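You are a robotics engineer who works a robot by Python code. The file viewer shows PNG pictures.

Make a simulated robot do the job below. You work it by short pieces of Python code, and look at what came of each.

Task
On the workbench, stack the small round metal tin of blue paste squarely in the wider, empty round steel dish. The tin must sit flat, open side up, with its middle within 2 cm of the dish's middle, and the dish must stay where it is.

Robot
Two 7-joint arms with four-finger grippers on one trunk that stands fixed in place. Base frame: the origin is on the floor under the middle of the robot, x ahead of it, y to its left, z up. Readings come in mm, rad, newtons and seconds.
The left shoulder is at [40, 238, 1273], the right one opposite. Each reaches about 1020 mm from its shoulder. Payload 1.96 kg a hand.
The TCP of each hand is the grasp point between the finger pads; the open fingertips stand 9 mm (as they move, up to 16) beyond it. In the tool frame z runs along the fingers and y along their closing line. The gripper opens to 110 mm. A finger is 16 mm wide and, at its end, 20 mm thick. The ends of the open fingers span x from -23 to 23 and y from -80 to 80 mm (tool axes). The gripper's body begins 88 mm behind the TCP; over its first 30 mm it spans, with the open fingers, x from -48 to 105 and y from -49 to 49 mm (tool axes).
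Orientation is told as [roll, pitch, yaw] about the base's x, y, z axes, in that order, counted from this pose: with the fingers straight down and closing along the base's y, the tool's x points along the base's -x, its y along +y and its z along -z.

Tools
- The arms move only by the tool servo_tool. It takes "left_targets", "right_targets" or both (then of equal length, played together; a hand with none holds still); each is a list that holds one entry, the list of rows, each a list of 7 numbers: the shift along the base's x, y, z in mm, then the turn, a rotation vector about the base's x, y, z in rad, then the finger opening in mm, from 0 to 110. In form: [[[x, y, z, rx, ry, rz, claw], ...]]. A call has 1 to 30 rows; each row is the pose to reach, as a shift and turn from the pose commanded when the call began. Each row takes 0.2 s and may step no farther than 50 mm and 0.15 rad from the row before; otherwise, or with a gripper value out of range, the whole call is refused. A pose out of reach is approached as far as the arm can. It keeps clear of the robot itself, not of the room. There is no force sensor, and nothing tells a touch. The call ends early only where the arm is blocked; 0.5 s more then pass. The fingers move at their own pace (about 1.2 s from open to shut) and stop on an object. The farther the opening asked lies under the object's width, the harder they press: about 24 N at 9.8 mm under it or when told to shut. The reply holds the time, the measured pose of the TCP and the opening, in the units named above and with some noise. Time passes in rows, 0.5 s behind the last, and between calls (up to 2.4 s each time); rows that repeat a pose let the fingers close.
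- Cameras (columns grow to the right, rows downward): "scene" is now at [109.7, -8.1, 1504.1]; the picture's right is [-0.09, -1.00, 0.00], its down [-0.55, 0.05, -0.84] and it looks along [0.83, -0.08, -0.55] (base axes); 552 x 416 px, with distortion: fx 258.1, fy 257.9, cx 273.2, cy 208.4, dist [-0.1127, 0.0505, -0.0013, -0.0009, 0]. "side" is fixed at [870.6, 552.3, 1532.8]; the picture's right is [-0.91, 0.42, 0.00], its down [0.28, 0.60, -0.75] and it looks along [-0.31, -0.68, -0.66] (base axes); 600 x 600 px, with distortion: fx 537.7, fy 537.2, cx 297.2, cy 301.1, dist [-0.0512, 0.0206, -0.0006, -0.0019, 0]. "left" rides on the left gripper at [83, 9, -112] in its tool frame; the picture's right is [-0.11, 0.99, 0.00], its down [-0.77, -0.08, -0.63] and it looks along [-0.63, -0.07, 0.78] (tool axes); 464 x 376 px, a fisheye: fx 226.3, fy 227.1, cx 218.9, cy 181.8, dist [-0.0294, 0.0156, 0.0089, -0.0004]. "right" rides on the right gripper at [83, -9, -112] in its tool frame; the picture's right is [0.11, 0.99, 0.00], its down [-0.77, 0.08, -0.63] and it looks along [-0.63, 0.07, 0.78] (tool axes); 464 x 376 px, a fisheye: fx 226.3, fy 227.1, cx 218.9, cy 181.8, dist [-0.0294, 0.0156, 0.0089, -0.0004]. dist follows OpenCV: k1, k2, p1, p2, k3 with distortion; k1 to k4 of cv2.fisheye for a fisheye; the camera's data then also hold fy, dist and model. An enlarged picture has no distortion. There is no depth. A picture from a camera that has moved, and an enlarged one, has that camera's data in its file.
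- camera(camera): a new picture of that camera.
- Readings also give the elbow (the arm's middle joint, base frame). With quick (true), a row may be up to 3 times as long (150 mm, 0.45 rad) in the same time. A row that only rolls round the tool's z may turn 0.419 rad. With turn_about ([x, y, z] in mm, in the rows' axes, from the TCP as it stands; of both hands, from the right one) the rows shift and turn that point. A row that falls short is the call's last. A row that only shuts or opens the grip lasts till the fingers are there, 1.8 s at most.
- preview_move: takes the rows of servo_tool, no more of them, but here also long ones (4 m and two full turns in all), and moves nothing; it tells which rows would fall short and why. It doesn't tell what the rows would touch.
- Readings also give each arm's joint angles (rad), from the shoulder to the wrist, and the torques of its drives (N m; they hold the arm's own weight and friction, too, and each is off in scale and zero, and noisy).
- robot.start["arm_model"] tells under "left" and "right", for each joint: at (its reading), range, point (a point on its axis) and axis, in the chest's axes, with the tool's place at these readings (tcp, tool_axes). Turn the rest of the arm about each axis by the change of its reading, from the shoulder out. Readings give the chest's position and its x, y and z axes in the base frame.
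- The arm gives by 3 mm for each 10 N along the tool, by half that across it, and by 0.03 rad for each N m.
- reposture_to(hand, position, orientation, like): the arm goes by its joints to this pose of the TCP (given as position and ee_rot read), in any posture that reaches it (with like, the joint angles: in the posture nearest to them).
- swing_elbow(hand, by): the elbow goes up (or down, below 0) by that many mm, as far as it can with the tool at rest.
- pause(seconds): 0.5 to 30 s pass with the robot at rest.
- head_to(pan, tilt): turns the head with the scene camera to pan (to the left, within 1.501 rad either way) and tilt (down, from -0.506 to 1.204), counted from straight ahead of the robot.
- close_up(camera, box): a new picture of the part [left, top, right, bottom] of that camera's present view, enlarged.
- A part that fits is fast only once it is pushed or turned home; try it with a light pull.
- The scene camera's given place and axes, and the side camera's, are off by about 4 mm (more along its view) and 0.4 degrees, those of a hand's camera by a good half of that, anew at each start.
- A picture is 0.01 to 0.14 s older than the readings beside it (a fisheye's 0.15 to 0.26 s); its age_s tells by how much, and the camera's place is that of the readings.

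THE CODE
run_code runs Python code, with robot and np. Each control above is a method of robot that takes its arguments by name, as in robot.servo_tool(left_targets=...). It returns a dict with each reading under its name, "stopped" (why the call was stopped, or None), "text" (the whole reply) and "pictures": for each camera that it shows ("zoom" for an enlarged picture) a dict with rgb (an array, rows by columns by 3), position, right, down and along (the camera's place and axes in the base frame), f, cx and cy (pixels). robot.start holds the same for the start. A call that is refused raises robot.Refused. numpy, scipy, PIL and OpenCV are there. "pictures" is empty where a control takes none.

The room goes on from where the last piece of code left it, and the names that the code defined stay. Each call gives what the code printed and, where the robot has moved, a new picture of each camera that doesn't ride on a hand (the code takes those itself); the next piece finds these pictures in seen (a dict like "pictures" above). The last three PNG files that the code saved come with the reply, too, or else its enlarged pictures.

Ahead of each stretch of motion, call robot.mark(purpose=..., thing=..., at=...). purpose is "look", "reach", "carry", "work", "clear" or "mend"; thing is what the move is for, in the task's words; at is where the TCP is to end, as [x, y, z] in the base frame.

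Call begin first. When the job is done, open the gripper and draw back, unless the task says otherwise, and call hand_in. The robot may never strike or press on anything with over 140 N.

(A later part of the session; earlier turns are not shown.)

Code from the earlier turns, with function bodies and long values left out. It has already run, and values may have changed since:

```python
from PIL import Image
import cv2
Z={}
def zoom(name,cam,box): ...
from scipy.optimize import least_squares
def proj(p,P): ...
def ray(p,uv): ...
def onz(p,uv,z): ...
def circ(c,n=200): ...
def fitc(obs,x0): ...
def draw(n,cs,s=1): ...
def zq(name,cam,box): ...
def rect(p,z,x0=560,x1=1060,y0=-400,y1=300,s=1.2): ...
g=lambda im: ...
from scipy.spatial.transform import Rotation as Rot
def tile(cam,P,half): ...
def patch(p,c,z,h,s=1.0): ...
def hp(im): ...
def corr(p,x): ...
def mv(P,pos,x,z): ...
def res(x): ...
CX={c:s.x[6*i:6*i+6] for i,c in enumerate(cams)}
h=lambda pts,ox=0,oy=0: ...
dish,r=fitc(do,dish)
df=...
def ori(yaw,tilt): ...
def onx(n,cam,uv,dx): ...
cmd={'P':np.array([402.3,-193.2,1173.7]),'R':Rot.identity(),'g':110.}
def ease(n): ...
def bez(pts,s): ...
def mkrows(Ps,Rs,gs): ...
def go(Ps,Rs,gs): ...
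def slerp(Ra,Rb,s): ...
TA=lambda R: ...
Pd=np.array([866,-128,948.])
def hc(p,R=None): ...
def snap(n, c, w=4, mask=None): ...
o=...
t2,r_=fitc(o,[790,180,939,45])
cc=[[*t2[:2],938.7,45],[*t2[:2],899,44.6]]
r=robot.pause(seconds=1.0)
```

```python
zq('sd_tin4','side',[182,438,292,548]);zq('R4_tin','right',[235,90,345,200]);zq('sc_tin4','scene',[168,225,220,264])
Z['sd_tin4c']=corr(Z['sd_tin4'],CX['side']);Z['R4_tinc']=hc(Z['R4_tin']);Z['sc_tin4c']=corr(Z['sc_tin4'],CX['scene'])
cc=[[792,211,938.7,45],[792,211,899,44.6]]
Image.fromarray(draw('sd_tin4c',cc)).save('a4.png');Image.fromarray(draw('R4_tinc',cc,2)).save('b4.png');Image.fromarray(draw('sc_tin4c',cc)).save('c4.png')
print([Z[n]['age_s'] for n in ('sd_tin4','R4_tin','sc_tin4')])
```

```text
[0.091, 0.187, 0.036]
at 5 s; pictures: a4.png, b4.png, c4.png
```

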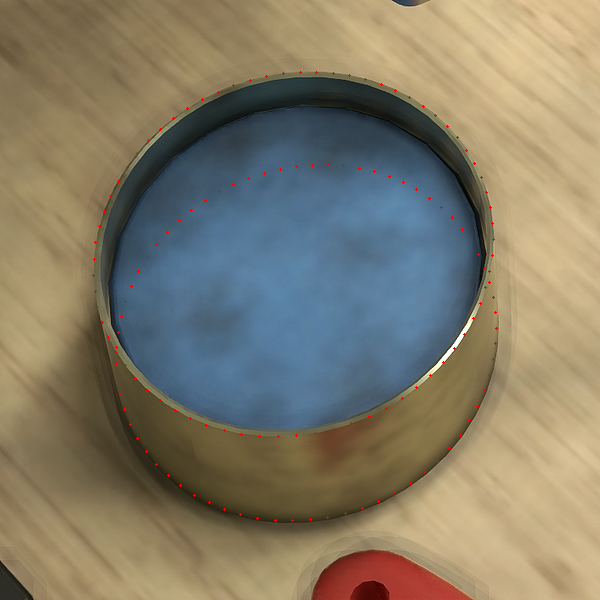

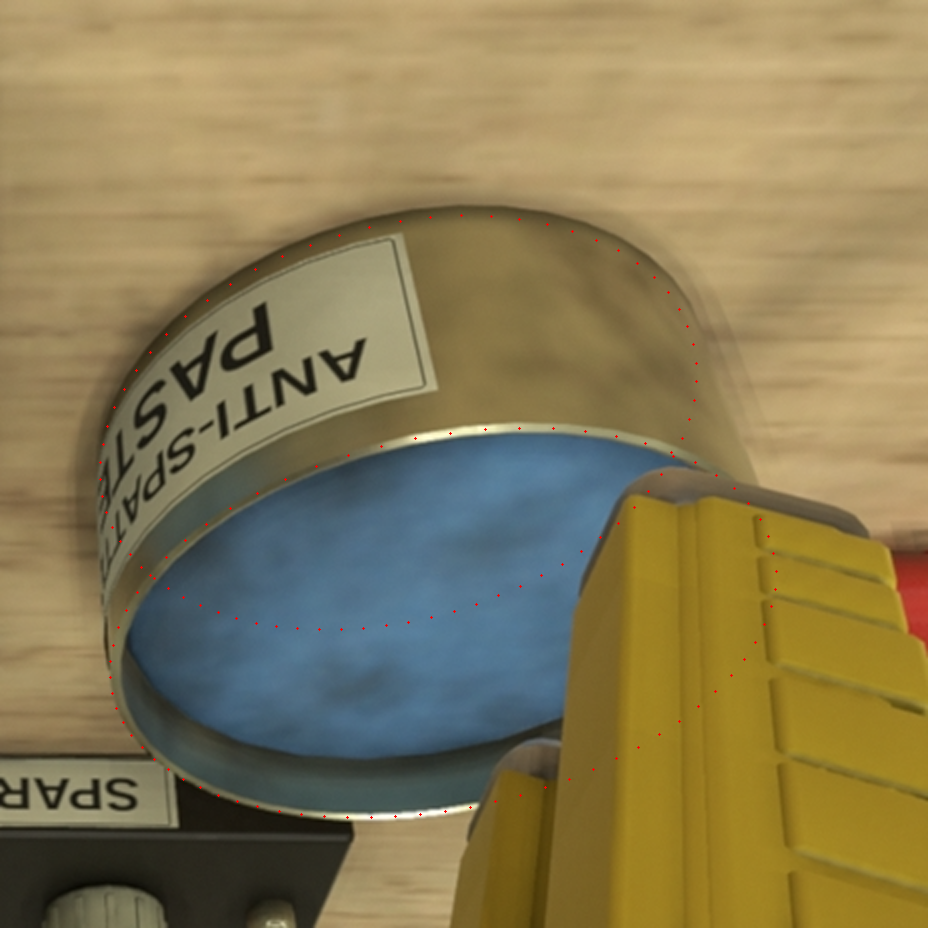

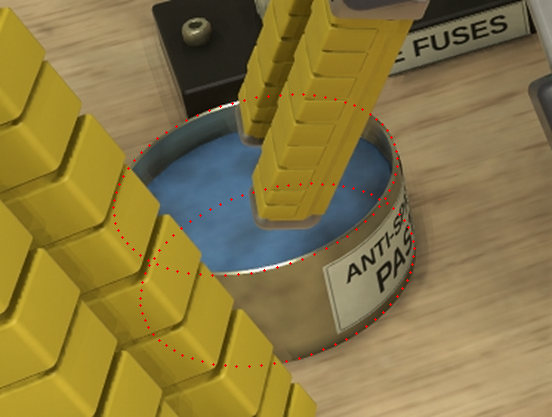

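```python
t2=np.array([792,211,938.7,45.])
zq('R4_dish','right',[0,70,80,190]);Z['R4_dishc']=hc(Z['R4_dish'])
Image.fromarray(g(draw('R4_dishc',[dish,df],2))).save('d4.png')
print('brush end',onz(Z['sd_tin4c'],[(350,550),(315,590),(420,565)],915),'fuse block',onz(Z['sd_tin4c'],[(0,565),(30,600)],920))
for tilt in (24,25,26,27,28,30):
  for y1 in (15,20,25,30):
    R1=ori(y1,tilt);R2=ori(0,tilt);G=t2[:3]-TA(R1)@np.array([-4.5,0,1.0])
    pv=robot.preview_move(right_targets=[mkrows([G-45*TA(R1)[:,2],G,G+[-10,-10,60],Pd+[0,0,45],Pd],[R1,R1,R1,R2,R2],[110]*5)])
    print(tilt,y1,np.linalg.norm(G-228*TA(R1)[:,2]-[40.5,-237.7,1273.3]).round(),pv['text'][:140])
```

```text
brush end [[802.4361 270.6979 915.    ]
 [812.286  275.6433 915.    ]
 [789.8682 280.0595 915.    ]] fuse block [[872.1171 244.7117 920.    ]
 [868.3391 254.6232 920.    ]]
24 15 792.0 right hand would fall short: row 2 (row 2: joint 2 at its end (1 is at the shoulder); short by 12.0 mm and 0.0 rad; another posture of the a
24 20 790.0 right hand would fall short: row 2 (row 2: joint 2, 7 at its end (1 is at the shoulder); short by 8.0 mm and 0.0 rad; another posture of the
24 25 789.0 right hand would fall short: row 2 (row 2: joint 2, 7 at its end (1 is at the shoulder); short by 12.0 mm and 0.0 rad; another posture of th
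24 30 788.0 right hand would fall short: row 2, 3 (row 2: joint 7 at its end (1 is at the shoulder); short by 35.0 mm and 0.0 rad; another posture of th
25 15 789.0 right hand would fall short: row 2 (row 2: joint 2 at its end (1 is at the shoulder); short by 8.0 mm and 0.0 rad; another posture of the ar
25 20 787.0 every row is in reach
25 25 786.0 right hand would fall short: row 2 (row 2: joint 7 at its end (1 is at the shoulder); short by 9.0 mm and 0.0 rad; another posture of the ar
25 30 785.0 right hand would fall short: row 2, 3 (row 2: joint 7 at its end (1 is at the shoulder); short by 24.0 mm and 0.0 rad; another posture of th
26 15 786.0 every row is in reach
26 20 784.0 every row is in reach
26 25 782.0 every row is in reach
26 30 782.0 right hand would fall short: row 2 (row 2: joint 7 at its end (1 is at the shoulder); short by 17.0 mm and 0.0 rad; another posture of the a
27 15 783.0 every row is in reach
27 20 781.0 every row is in reach
27 25 779.0 every row is in reach
27 30 779.0 right hand would fall short: row 2 (row 2: joint 7 at its end (1 is at the shoulder); short by 7.0 mm and 0.0 rad; another posture of the ar
28 15 780.0 every row is in reach
28 20 778.0 every row is in reach
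28 25 776.0 every row is in reach
28 30 776.0 every row is in reach
30 15 775.0 every row is in reach
30 20 772.0 every row is in reach
30 25 770.0 every row is in reach
30 30 769.0 every row is in reach
at 5 s; pictures: scene, side, d4.png
```

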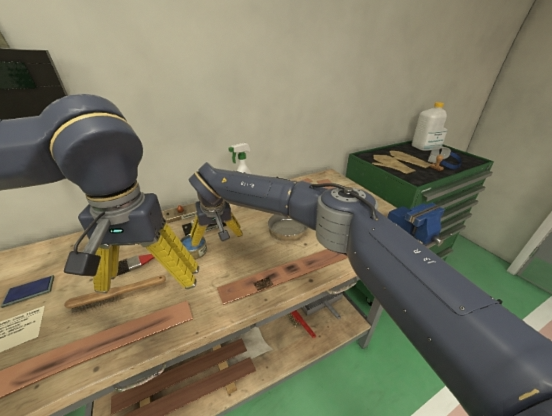

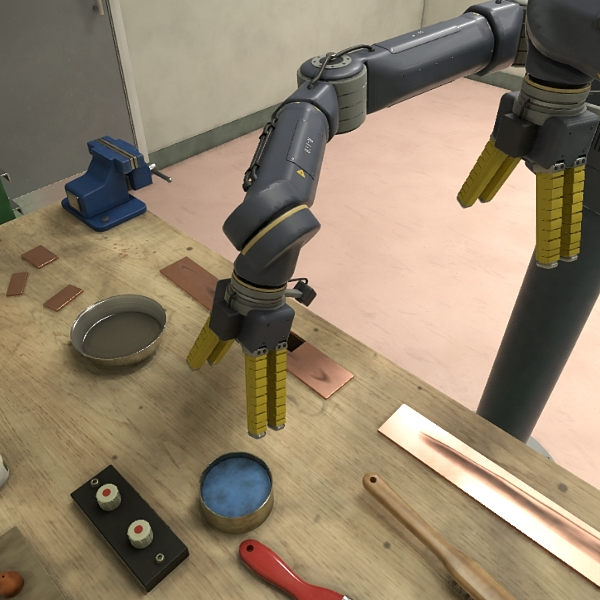

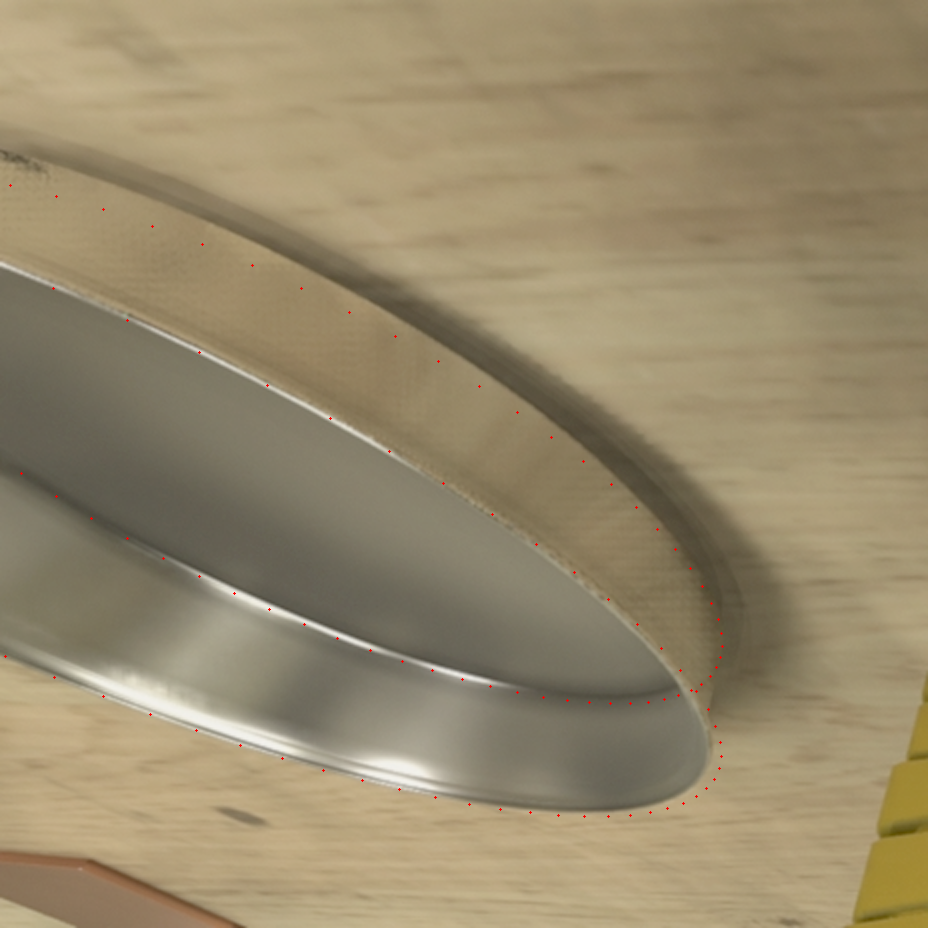

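```python
Rg=ori(20,26);Rp=ori(0,26);zt_=TA(Rg)[:,2]
Pg=t2[:3]-TA(Rg)@np.array([-4.5,0,1.0])
s=ease(11)
Ps=bez([cmd['P'],Pg-68*zt_,Pg-55*zt_,Pg],s);Rs=slerp(cmd['R'],Rg,np.minimum(1,s*1.4))
F=np.array([[x,sg*y,z] for x in(-23,-7,7,23) for sg in(1,-1) for y,z in((64.5,9),(80,3),(72,6),(61.5,4),(59.5,-1),(57.5,-6))])
for P,R in zip(Ps,Rs):
    W=P+F@TA(R).T;dr=np.hypot(*(W[:,:2]-t2[:2]).T)-45;dz=W[:,2]-t2[2]
    print(P.round(),np.hypot(np.maximum(dr,0),np.maximum(dz,0)).min().round(1),W[:,2].min().round())
pv=robot.preview_move(right_targets=[mkrows(Ps,Rs,[110]*11)]);print(pv['text'])
if 'every row' in pv['text']:
    robot.mark(purpose='reach',thing='small round metal tin of blue paste',at=[float(x) for x in Pg])
    r=go(Ps,Rs,[110]*11)
    Z['R5']=hc(robot.camera(camera='right')['pictures']['right'])
    zq('sd5','side',[165,400,305,540]);Z['sd5c']=corr(Z['sd5'],CX['side'])
    Image.fromarray(np.hstack([draw('R5',[t2],2)[:600],draw('sd5c',[t2])])).save('r5.png')
```

```text
[758. 122. 995.] 48.3 979.0
[758. 129. 995.] 47.7 979.0
[759. 142. 995.] 47.2 979.0
[759. 158. 995.] 46.4 978.0
[761. 175. 993.] 45.0 976.0
[765. 192. 986.] 40.9 968.0
[772. 202. 972.] 31.3 954.0
[778. 206. 958.] 22.9 940.0
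[783. 208. 947.] 17.7 929.0
[787. 209. 940.] 14.8 922.0
[788. 209. 938.] 14.1 919.0
every row is in reach
None {'time': 8.0, 'right_position': [786.5, 209.8, 938.4], 'right_ee_rot': [-0.002, -0.449, 0.351], 'right_opening': 110.0, 'right_joint angles': [1.37, -0.394, -1.552, 0.367, -2.269, 1.208, -2.986], 'right_joint torques': [30.33, -4.2, 2.48, 2.79, -0.32, -0.7, 0.08], 'right_elbow': [426.2, -37.8, 1194.5], "right joints allow a turn about the tool's z of": [6.109, 0.0]} cmd [787.7874 209.4667 937.6261] [-0.     -0.4538  0.3491]
at 8 s; pictures: scene, side, r5.png
```

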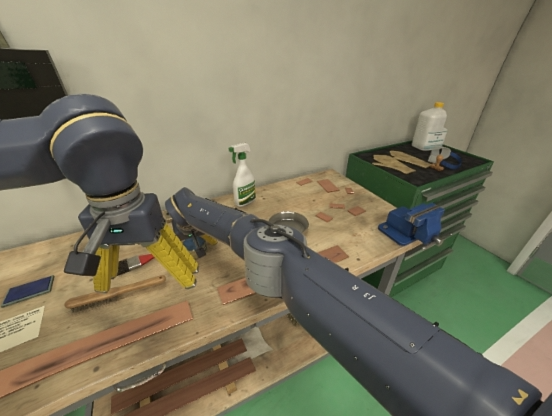

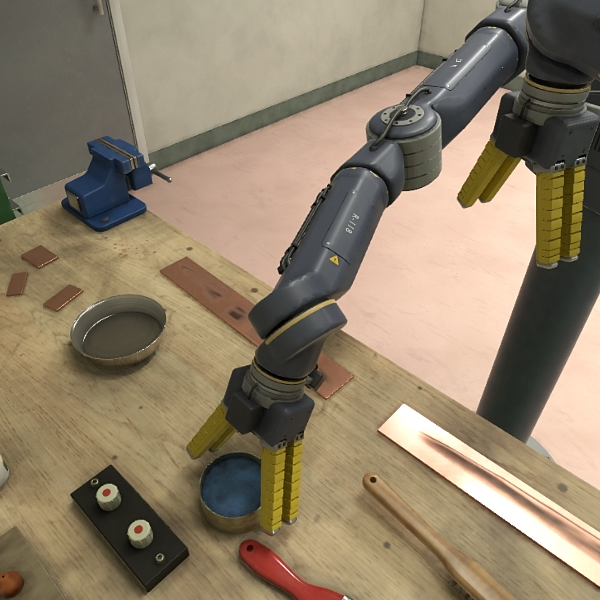

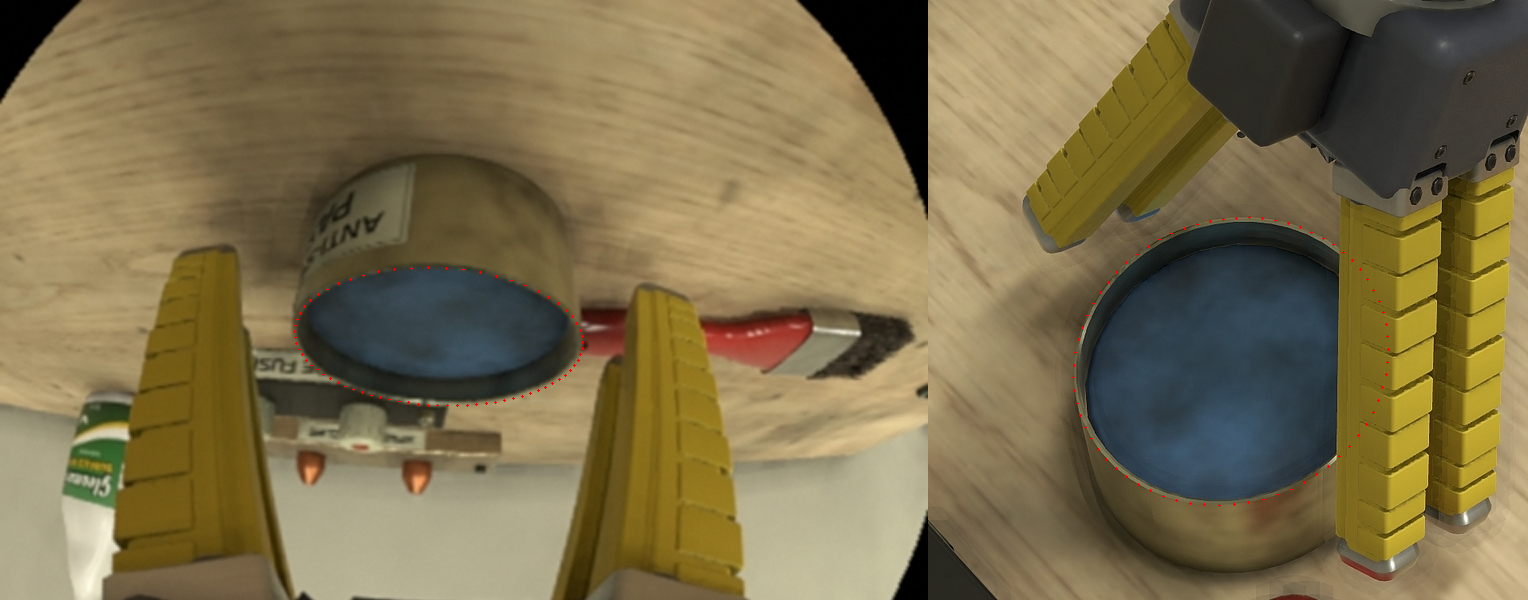

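```python
robot.mark(purpose='reach',thing='small round metal tin of blue paste',at=[float(x) for x in Pg])
r=go([Pg],[Rg],[72])
Z['R6']=hc(robot.camera(camera='right')['pictures']['right'])
zq('R6z','right',[100,60,340,260]);Z['R6zc']=hc(Z['R6z'])
zq('sd6','side',[180,425,300,545]);Z['sd6c']=corr(Z['sd6'],CX['side'])
Image.fromarray(draw('R6zc',[t2],2)).save('r6.png');Image.fromarray(g(draw('sd6c',[t2],2))).save('s6.png')
```

```text
None {'time': 9.0, 'right_position': [787.8, 208.2, 937.2], 'right_ee_rot': [-0.002, -0.449, 0.351], 'right_opening': 85.1, 'right_joint angles': [1.37, -0.401, -1.548, 0.349, -2.265, 1.204, -2.995], 'right_joint torques': [30.29, -4.33, 1.83, 2.61, -0.24, -0.78, 0.12], 'right_elbow': [425.9, -36.6, 1193.8], "right joints allow a turn about the tool's z of": [6.109, 0.0]} cmd [787.7874 209.4667 937.6261] [ 0.     -0.4538  0.3491]
at 9 s; pictures: scene, side, r6.png, s6.png
```

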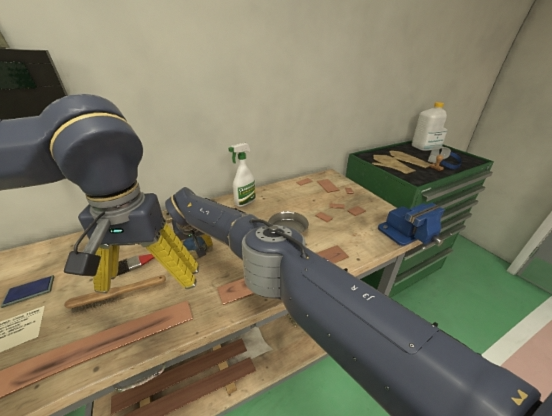

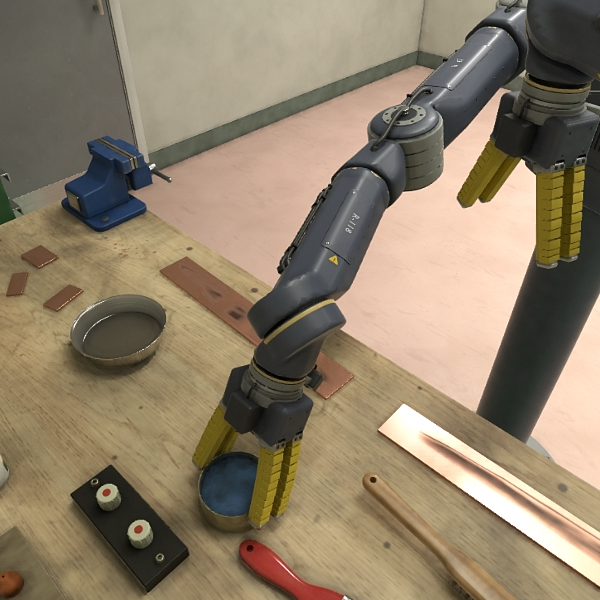

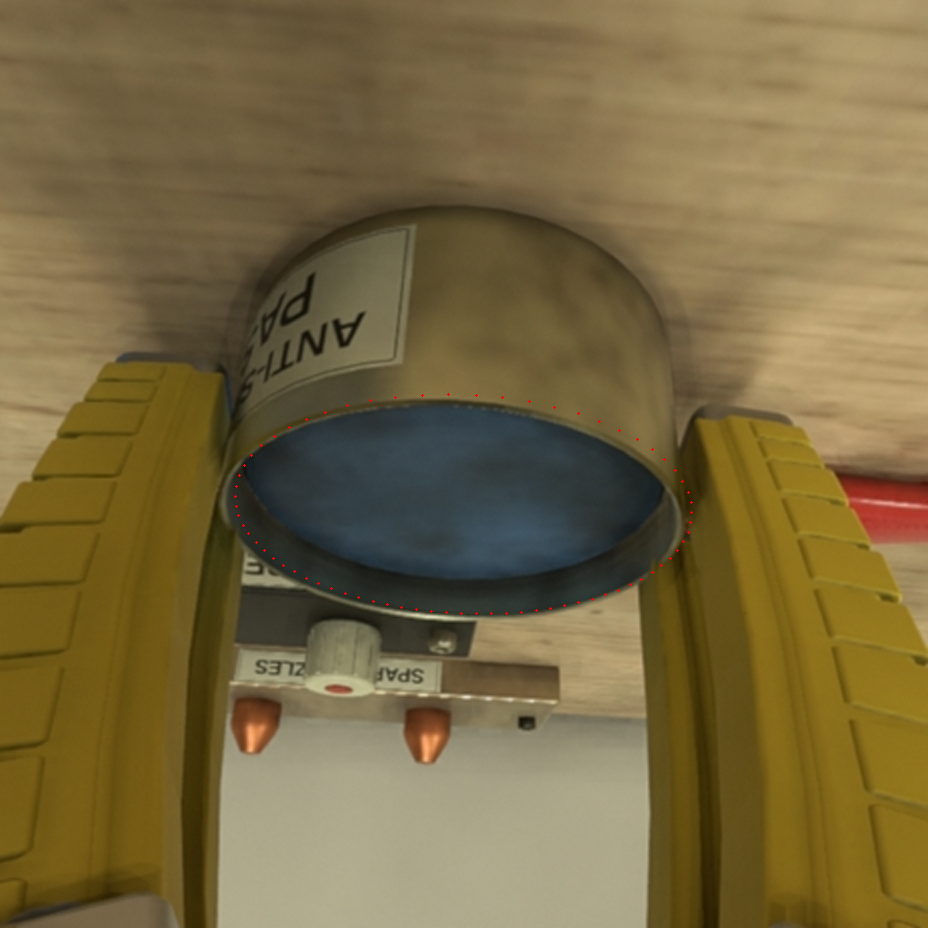

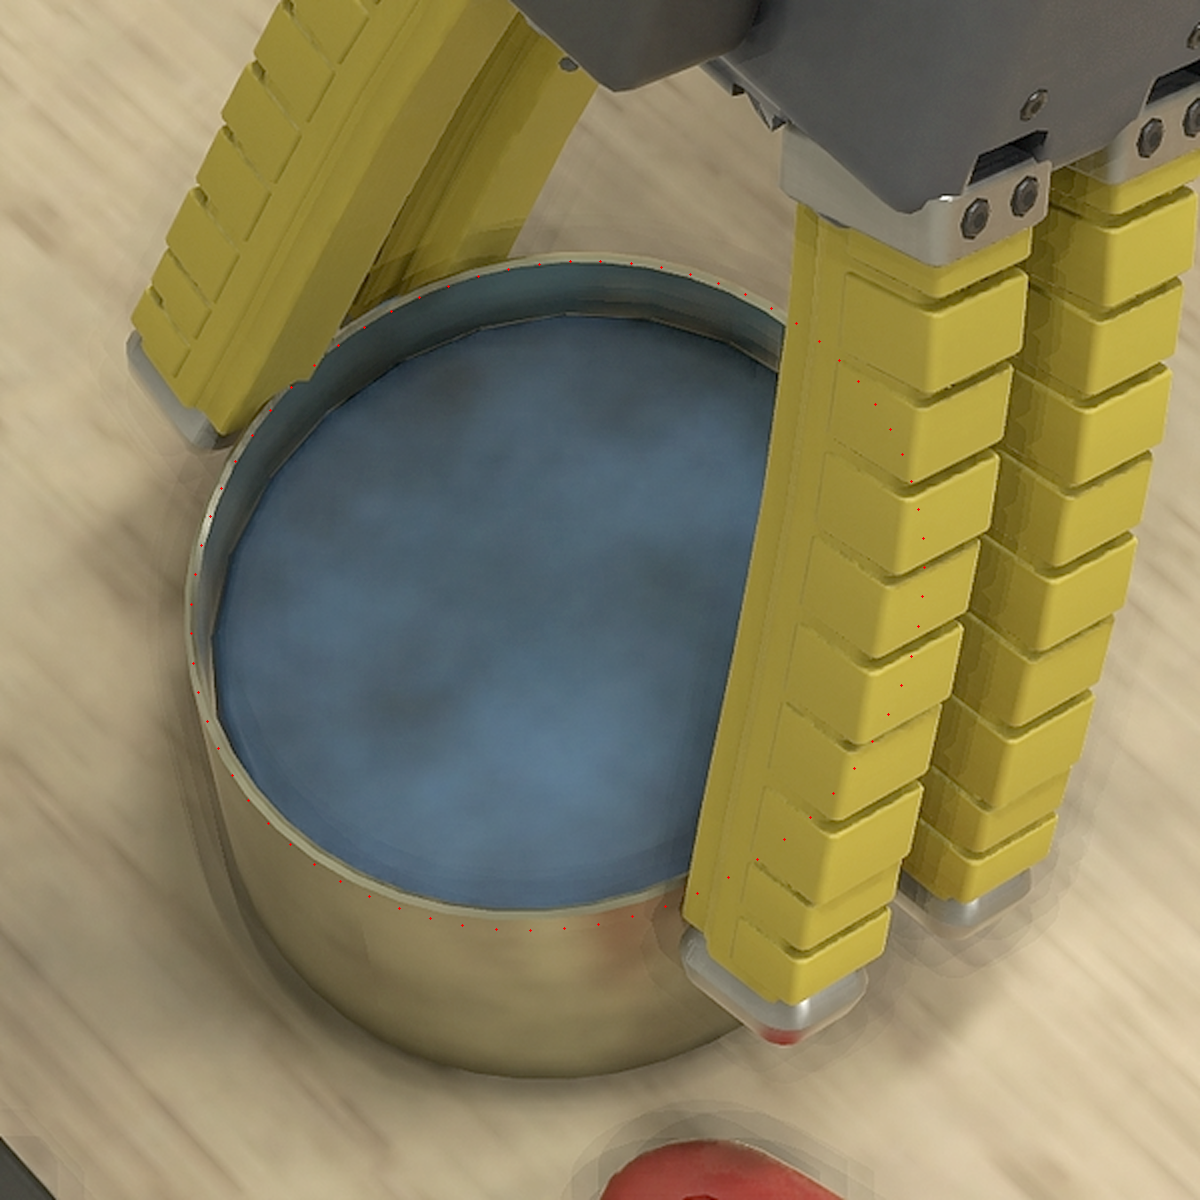

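```python
off=np.array([-4.5,0,1.0])
Pd=np.array([dish[0]+2,dish[1],911.5+39.7])-TA(Rp)@off
hov=Pd+[0,0,45]
s=ease(16)
Ps=bez([cmd['P'],cmd['P']+[-8,-8,95],cmd['P']+[0,-40,85],hov+[-10,70,35],hov+[0,0,25],hov],s)
Rs=slerp(Rg,Rp,np.clip((s-0.04)/0.85,0,1))
print(np.round(Ps),Pd)
pv=robot.preview_move(right_targets=[mkrows([*Ps,Pd],Rs+[Rp],[72]*17)]);print(pv['text'])
if 'every row' in pv['text']:
    robot.mark(purpose='carry',thing='small round metal tin of blue paste',at=[float(x) for x in Pd])
    r=go(Ps,Rs,[72]*16)
    zq('R7z','right',[100,20,340,260]);Z['R7zc']=hc(Z['R7z'])
    zq('sd7','side',[45,235,190,380]);Z['sd7c']=corr(Z['sd7'],CX['side'])
    zq('sc7','scene',[252,183,324,247]);Z['sc7c']=corr(Z['sc7'],CX['scene'])
    te=[*(np.array(r['right_position'])+TA(Rp)@off),45]
    Image.fromarray(g(draw('R7zc',[te,dish],2))).save('r7.png');Image.fromarray(g(draw('sd7c',[te,dish],2))).save('s7.png');Image.fromarray(g(draw('sc7c',[te,dish],2))).save('c7.png')
```

```text
[[ 787.  209.  941.]
 [ 787.  208.  953.]
 [ 786.  204.  971.]
 [ 787.  191.  992.]
 [ 792.  166. 1008.]
 [ 800.  133. 1016.]
 [ 809.   97. 1020.]
 [ 819.   59. 1022.]
 [ 829.   21. 1023.]
 [ 839.  -15. 1022.]
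 [ 847.  -49. 1020.]
 [ 854.  -78. 1017.]
 [ 860. -102. 1013.]
 [ 863. -120. 1007.]
 [ 865. -127.  999.]
 [ 865. -128.  995.]] [ 865.0606 -128.1523  950.1261]
every row is in reach
None {'time': 12.6, 'right_position': [864.7, -127.8, 994.6], 'right_ee_rot': [0.001, -0.452, -0.001], 'right_opening': 72.7, 'right_joint angles': [1.466, 0.243, -1.559, 0.902, -2.323, 1.356, -2.787], 'right_joint torques': [33.75, 0.47, 7.21, 1.06, -0.32, -0.67, -0.11], 'right_elbow': [475.1, -312.0, 1225.8], "right joints allow a turn about the tool's z of": [5.934, -0.175]} cmd [ 865.0606 -128.1523  995.1261] [-0.     -0.4538 -0.    ]
at 13 s; pictures: scene, side, r7.png, s7.png, c7.png
```

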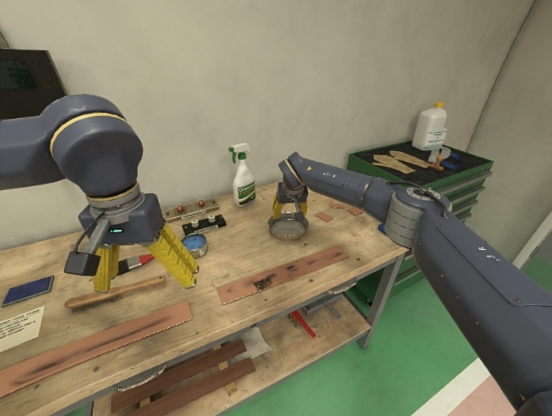

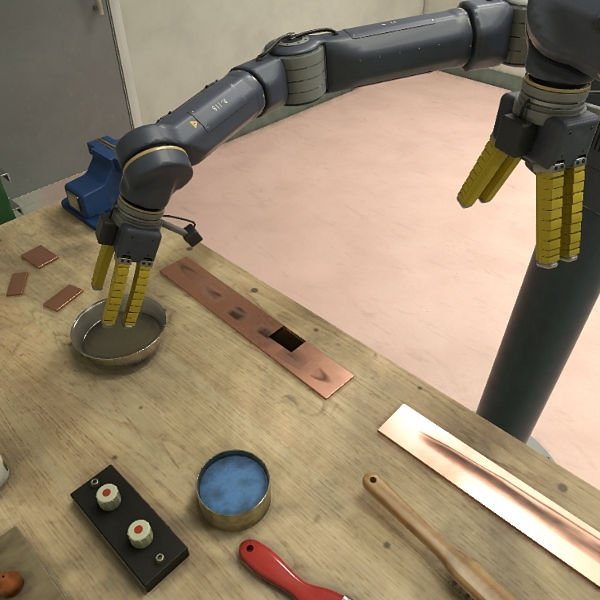

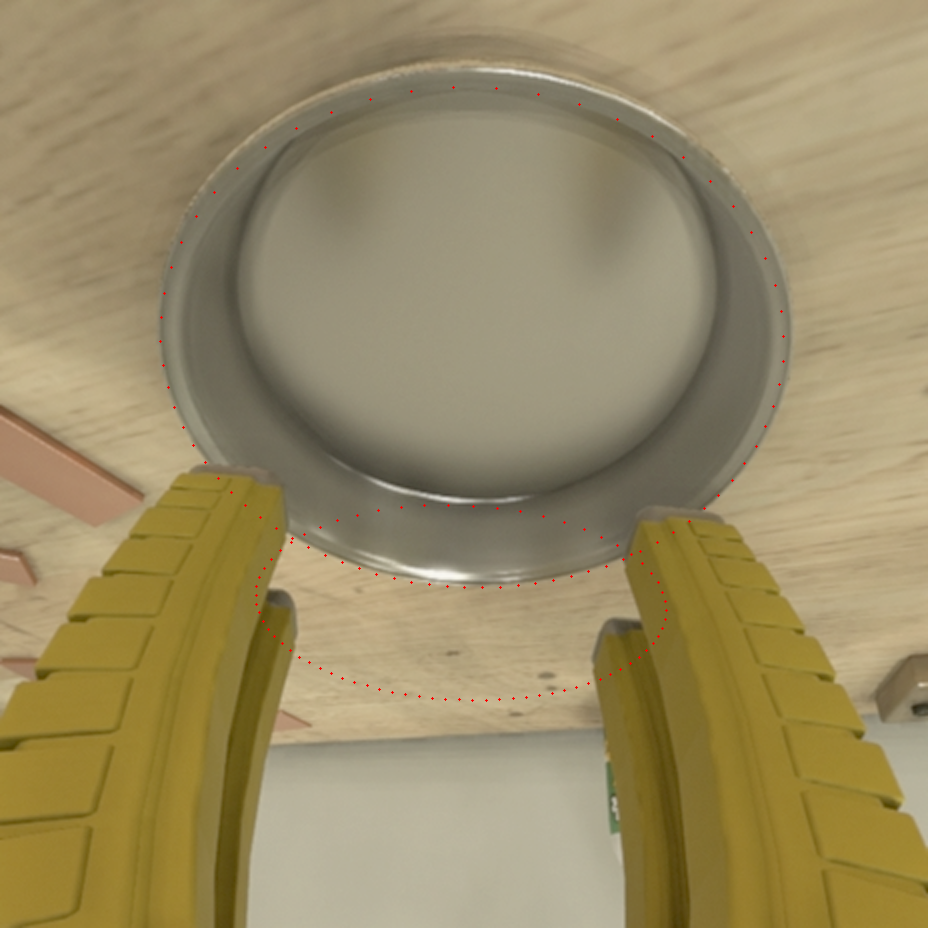

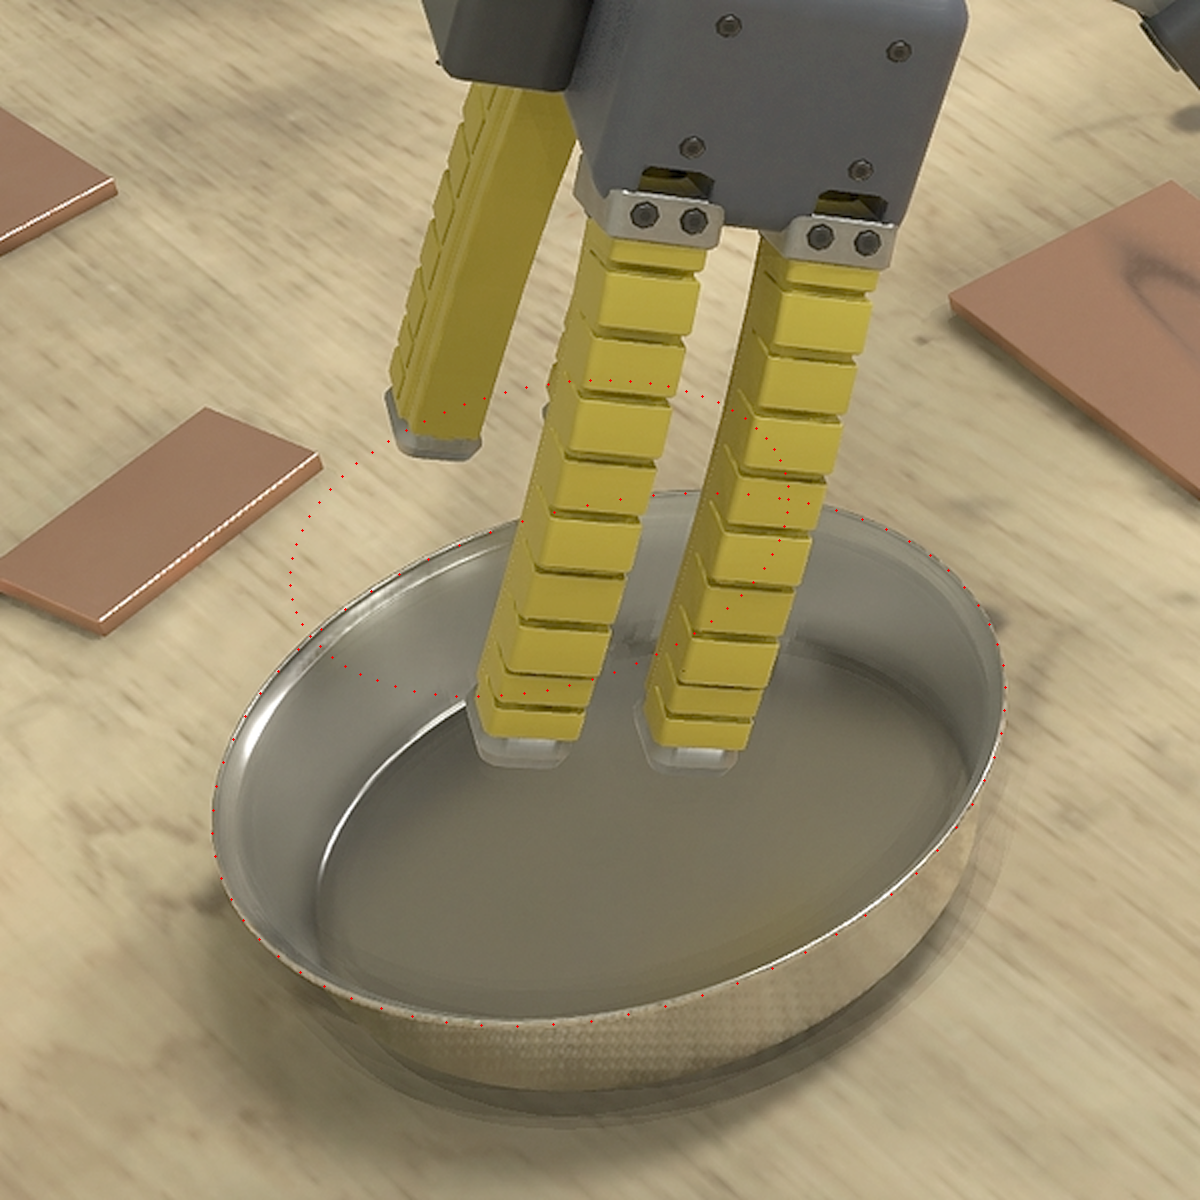

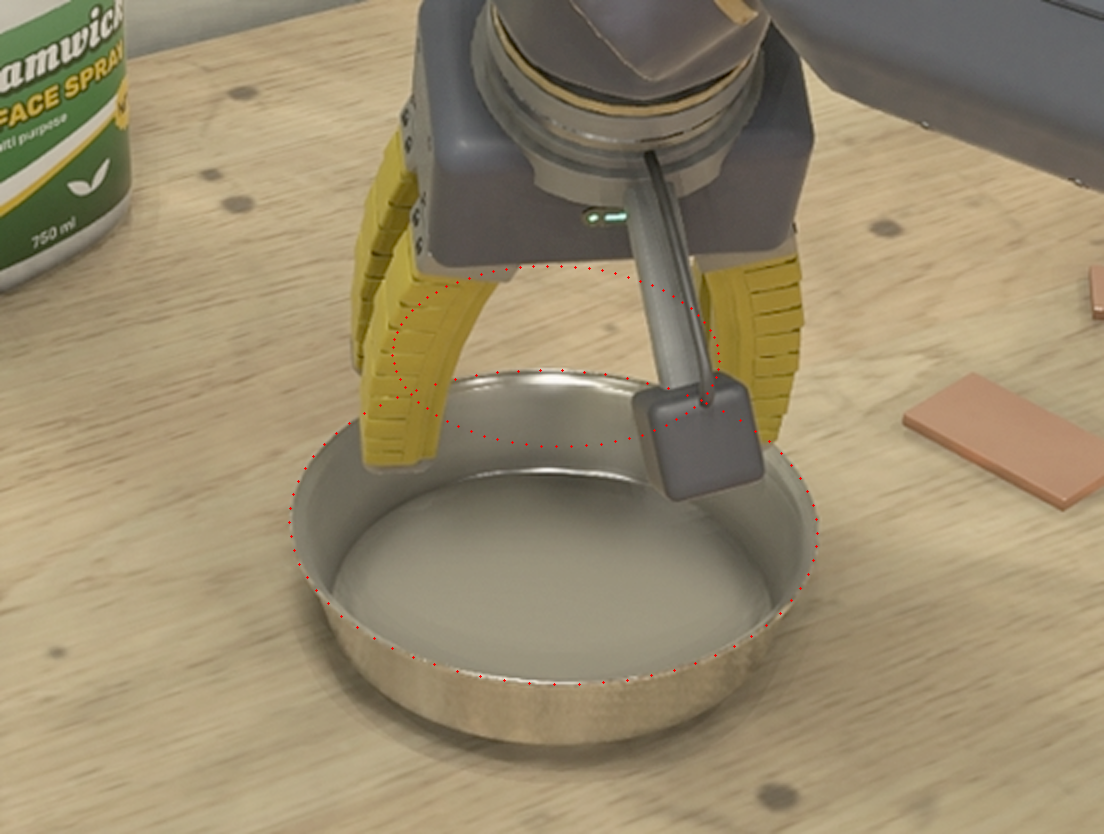

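```python
zq('sd8','side',[180,436,290,546]);Z['sd8c']=corr(Z['sd8'],CX['side'])
zq('sc8','scene',[168,225,220,264]);Z['sc8c']=corr(Z['sc8'],CX['scene'])
Image.fromarray(np.hstack([draw('sd8c',[t2]),np.pad(draw('sc8c',[t2]),((0,183),(0,0),(0,0)))])).save('a8.png')
def toolpts(p,P,R,uv,x):
    A=TA(R);o_=(p['position']-P)@A;d=ray(p,uv)@A;t=(x-o_[0])/d[:,0];return np.round(o_+t[:,None]*d,1)
P6=np.array([787.8,208.2,937.2]);R6=Rot.from_euler('xyz',[-0.002,-0.449,0.351])
print('far finger y-, outer face edge (x=-23)\n',toolpts(Z['sd6c'],P6,R6,h([(221,436),(262,350),(330,225),(400,112),(470,5),(132,328),(127,350),(200,448)]),-23))
print('far finger y-, edge (x=-7)\n',toolpts(Z['sd6c'],P6,R6,h([(309,381),(355,290),(410,195),(465,100),(517,15)]),-7))
print('far finger y+ (x=-23)\n',toolpts(Z['sd6c'],P6,R6,h([(684,915),(707,780),(737,640),(765,480),(785,340),(797,207),(790,1004),(785,1043)]),-23))
print('tin rim centre in tool',(np.array([792,208.5,938.7])-P6)@TA(R6))
p=Z['R6zc'];A=TA(R6)
im=g(cv2.resize(p['rgb'],None,fx=3,fy=3,interpolation=cv2.INTER_CUBIC))
Y_,Z_=np.meshgrid(np.arange(-85,85,1/6),np.arange(-70,30,1/6))
uv=proj(p,P6+np.c_[np.full(Y_.size,23),Y_.ravel(),Z_.ravel()]@A.T).astype(np.float32)
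im=g(cv2.remap(p['rgb'],uv[:,0].reshape(Y_.shape),uv[:,1].reshape(Y_.shape),cv2.INTER_CUBIC)).copy()
for y in range(-80,81,10): cv2.line(im,((y+85)*6,0),((y+85)*6,599),(255,255,255) if y else (255,0,0),1)
for z in range(-70,30,10): cv2.line(im,(0,(z+70)*6),(1019,(z+70)*6),(255,255,255) if z else (255,0,0),1)
Image.fromarray(im).save('prof.png')
```

```text
far finger y-, outer face edge (x=-23)
 [[-23.  -42.2   6.2]
 [-23.  -40.2  -9.5]
 [-23.  -36.  -32.7]
 [-23.  -31.  -54. ]
 [-23.  -26.  -74. ]
 [-23.  -61.6   4.4]
 [-23.  -61.3   7.8]
 [-23.  -44.9  10.4]]
far finger y-, edge (x=-7)
 [[ -7.  -44.3   5.7]
 [ -7.  -41.8 -11.4]
 [ -7.  -38.2 -29.6]
 [ -7.  -34.7 -47.4]
 [ -7.  -31.2 -63.2]]
far finger y+ (x=-23)
 [[-23.   46.2   5.7]
 [-23.   42.7 -12.4]
 [-23.   39.8 -31.5]
 [-23.   35.8 -52.2]
 [-23.   31.9 -69.6]
 [-23.   27.3 -85.2]
 [-23.   63.7   3.2]
 [-23.   64.9   8.2]]
tin rim centre in tool [-4.297  -1.1616  0.4077]
at 13 s; pictures: a8.png, prof.png
```

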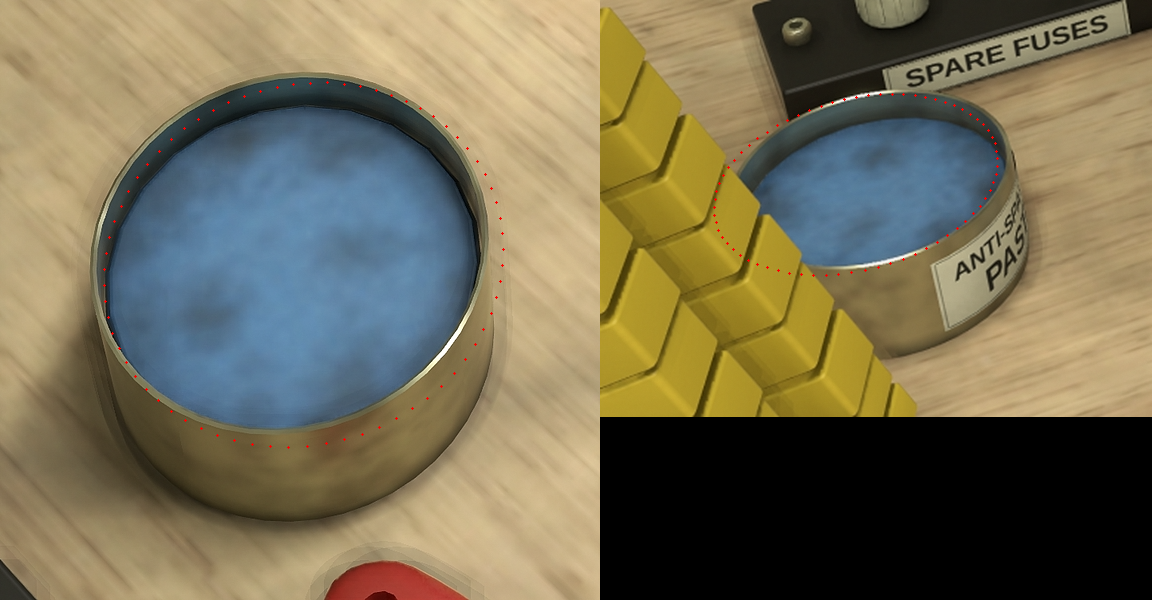

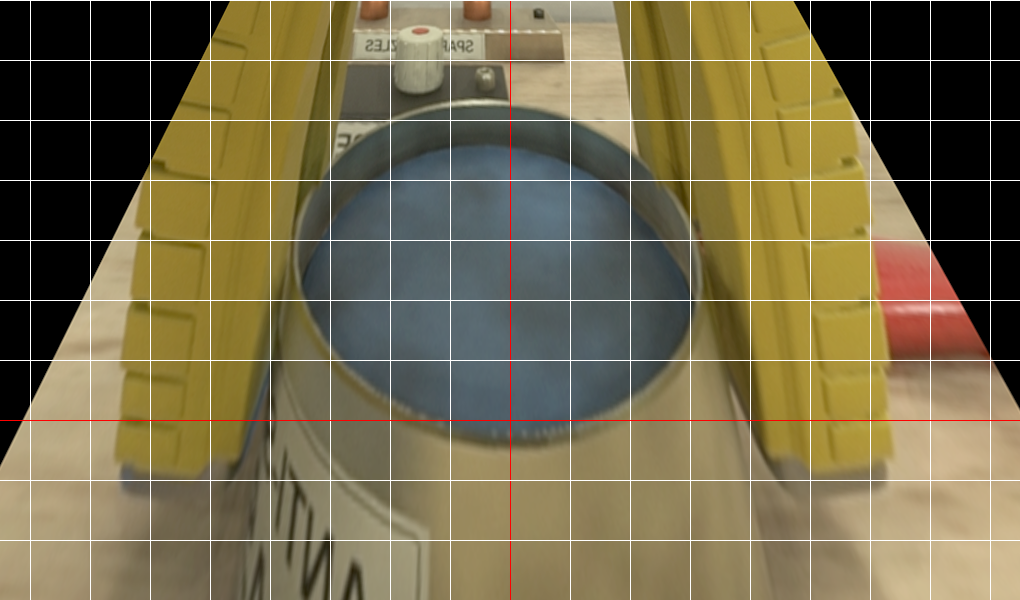

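```python
o={'sd8c':[(91,265),(300,72),(488,235),(270,433),(150,392),(400,394),(180,114),(420,110)],'sc8c':[(240,268),(300,255),(406,160),(280,90),(180,118),(370,107),(380,207)]}
for n in o:
    s_=least_squares(lambda c:np.hypot(*(onz(Z[n],o[n],938.7)[:,:2]-c[:2]).T)-45,t2[:2]);print(n,s_.x,s_.fun.round(1))
t3=np.array([*least_squares(lambda c:np.hypot(*(onz(Z['sd8c'],o['sd8c'],938.7)[:,:2]-c[:2]).T)-45,t2[:2]).x,938.7,45])
off=np.array([-3.0,0,-7.5])
for tilt in (26,27,28,29,30):
  R2=ori(0,tilt)
  C=np.array([[23,65.8,7],[22,64.5,11],[7,65.8,7],[-7,64.5,11]])
  W=(C-off)@TA(R2).T+[7,0,951.3]
  print('tilt',tilt,'clear',np.round(63+(W[:,2]-912)*.36-np.hypot(W[:,0],W[:,1]),1),W[:,2].round())
  for y1 in (18,22,26):
    R1=ori(y1,tilt);G=t3[:3]-TA(R1)@off
    pv=robot.preview_move(right_targets=[mkrows([G-55*TA(R1)[:,2],G,G+[-6,-4,20],G+[-10,-10,70],Pd+[0,0,45],Pd+[8,0,-7]],[R1,R1,R1,R1,R2,R2],[110]*6)])
    print('  ',y1,np.linalg.norm(G-228*TA(R1)[:,2]-[40.5,-237.7,1273.3]).round(),pv['text'][:140])
```

```text
sd8c [793.9422 207.1121] [-0.1  0.2 -0.1 -0.4 -0.3 -0.1 -0.5 -0.7]
sc8c [794.7608 209.6037] [ 0.1 -0.2  1.2 -0.4  1.4 -0.8  0.4]
tilt 26 clear [1.8 2.3 4.9 4.6] [927. 924. 934. 936.]
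   18 790.0 right hand would fall short: row 2 (row 2: joint 2 at its end (1 is at the shoulder); short by 7.0 mm and 0.0 rad; another posture of the ar
   22 789.0 right hand would fall short: row 2 (row 2: joint 2, 7 at its end (1 is at the shoulder); short by 7.0 mm and 0.0 rad; another posture of the
   26 788.0 right hand would fall short: row 2 (row 2: joint 2, 7 at its end (1 is at the shoulder); short by 10.0 mm and 0.0 rad; another posture of th
tilt 27 clear [1.8 2.3 4.9 4.6] [927. 923. 934. 937.]
   18 787.0 every row is in reach
   22 786.0 every row is in reach
   26 785.0 every row is in reach
tilt 28 clear [1.7 2.2 4.9 4.6] [926. 923. 934. 937.]
   18 784.0 every row is in reach
   22 783.0 every row is in reach
   26 782.0 every row is in reach
tilt 29 clear [1.7 2.2 4.8 4.6] [926. 923. 934. 937.]
   18 782.0 every row is in reach
   22 780.0 every row is in reach
   26 779.0 every row is in reach
tilt 30 clear [1.6 2.2 4.8 4.7] [926. 923. 934. 937.]
   18 779.0 every row is in reach
   22 777.0 every row is in reach
   26 776.0 every row is in reach
at 13 s; pictures: scene, side
```

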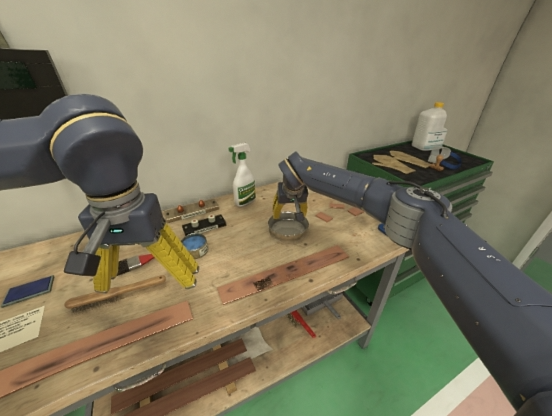

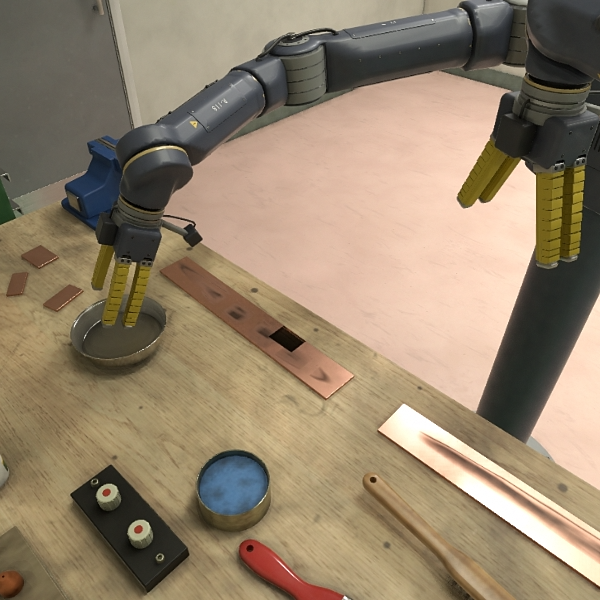

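```python
t3[:2]=[794.1,207.6]
Rg=ori(22,29);Rp=ori(0,29);zt_=TA(Rg)[:,2]
off=np.array([-3.0,0,-7.5]);Pg=t3[:3]-TA(Rg)@off
s=ease(18)
Ps=bez([cmd['P'],cmd['P']+[-30,100,15],Pg-85*zt_+[10,-40,0],Pg-85*zt_,Pg-70*zt_,Pg-50*zt_,Pg],s);Rs=slerp(cmd['R'],Rg,np.minimum(1,s*1.25))
gs=np.minimum(110,72+np.arange(1,19)*8.)
for P,R in zip(Ps,Rs):
    W=P+F@TA(R).T;dr=np.hypot(*(W[:,:2]-t3[:2]).T)-45;dz=W[:,2]-t3[2]
    print(P.round(),np.hypot(np.maximum(dr,0),np.maximum(dz,0)).min().round(1),W[:,2].min().round())
pv=robot.preview_move(right_targets=[mkrows(Ps,Rs,gs)]);print(pv['text'])
if 'every row' in pv['text']:
    robot.mark(purpose='mend',thing='small round metal tin of blue paste',at=[float(x) for x in Pg])
    r=go(Ps,Rs,gs)
    zq('R9z','right',[100,40,340,260]);Z['R9zc']=hc(Z['R9z'])
    zq('sd9','side',[180,425,300,545]);Z['sd9c']=corr(Z['sd9'],CX['side'])
    Image.fromarray(g(np.hstack([draw('R9zc',[t3],2),draw('sd9c',[t3],2)[200:1128]]))).save('r9.png')
```

```text
[ 864. -125.  996.] 217.4 977.0
[ 862. -117.  997.] 209.0 978.0
[ 857. -103.  998.] 195.3 980.0
[ 851.  -84. 1000.] 176.8 982.0
[ 843.  -60. 1002.] 154.5 983.0
[ 834.  -33. 1003.] 129.6 984.0
[ 824.   -3. 1004.] 103.9 985.0
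[ 813.   29. 1004.] 80.1 986.0
[ 802.   62. 1004.] 62.3 986.0
[ 791.   95. 1004.] 51.1 985.0
[ 781.  127. 1002.] 45.7 983.0
[772. 157. 999.] 43.4 980.0
[768. 184. 990.] 41.6 971.0
[774. 198. 972.] 31.3 953.0
[783. 203. 954.] 20.4 935.0
[790. 206. 941.] 14.8 922.0
[794. 207. 933.] 13.0 914.0
[795. 208. 931.] 12.7 912.0
every row is in reach
None {'time': 16.6, 'right_position': [795.3, 208.0, 931.1], 'right_ee_rot': [0.003, -0.502, 0.382], 'right_opening': 110.1, 'right_joint angles': [1.367, -0.347, -1.618, 0.45, -2.227, 1.122, -2.92], 'right_joint torques': [30.77, -3.83, 3.48, 1.07, -0.32, -0.68, 0.12], 'right_elbow': [434.9, -55.5, 1190.1], "right joints allow a turn about the tool's z of": [6.109, 0.0]} cmd [795.0385 207.9792 930.6859] [ 0.     -0.5061  0.384 ]
at 17 s; pictures: scene, side
```

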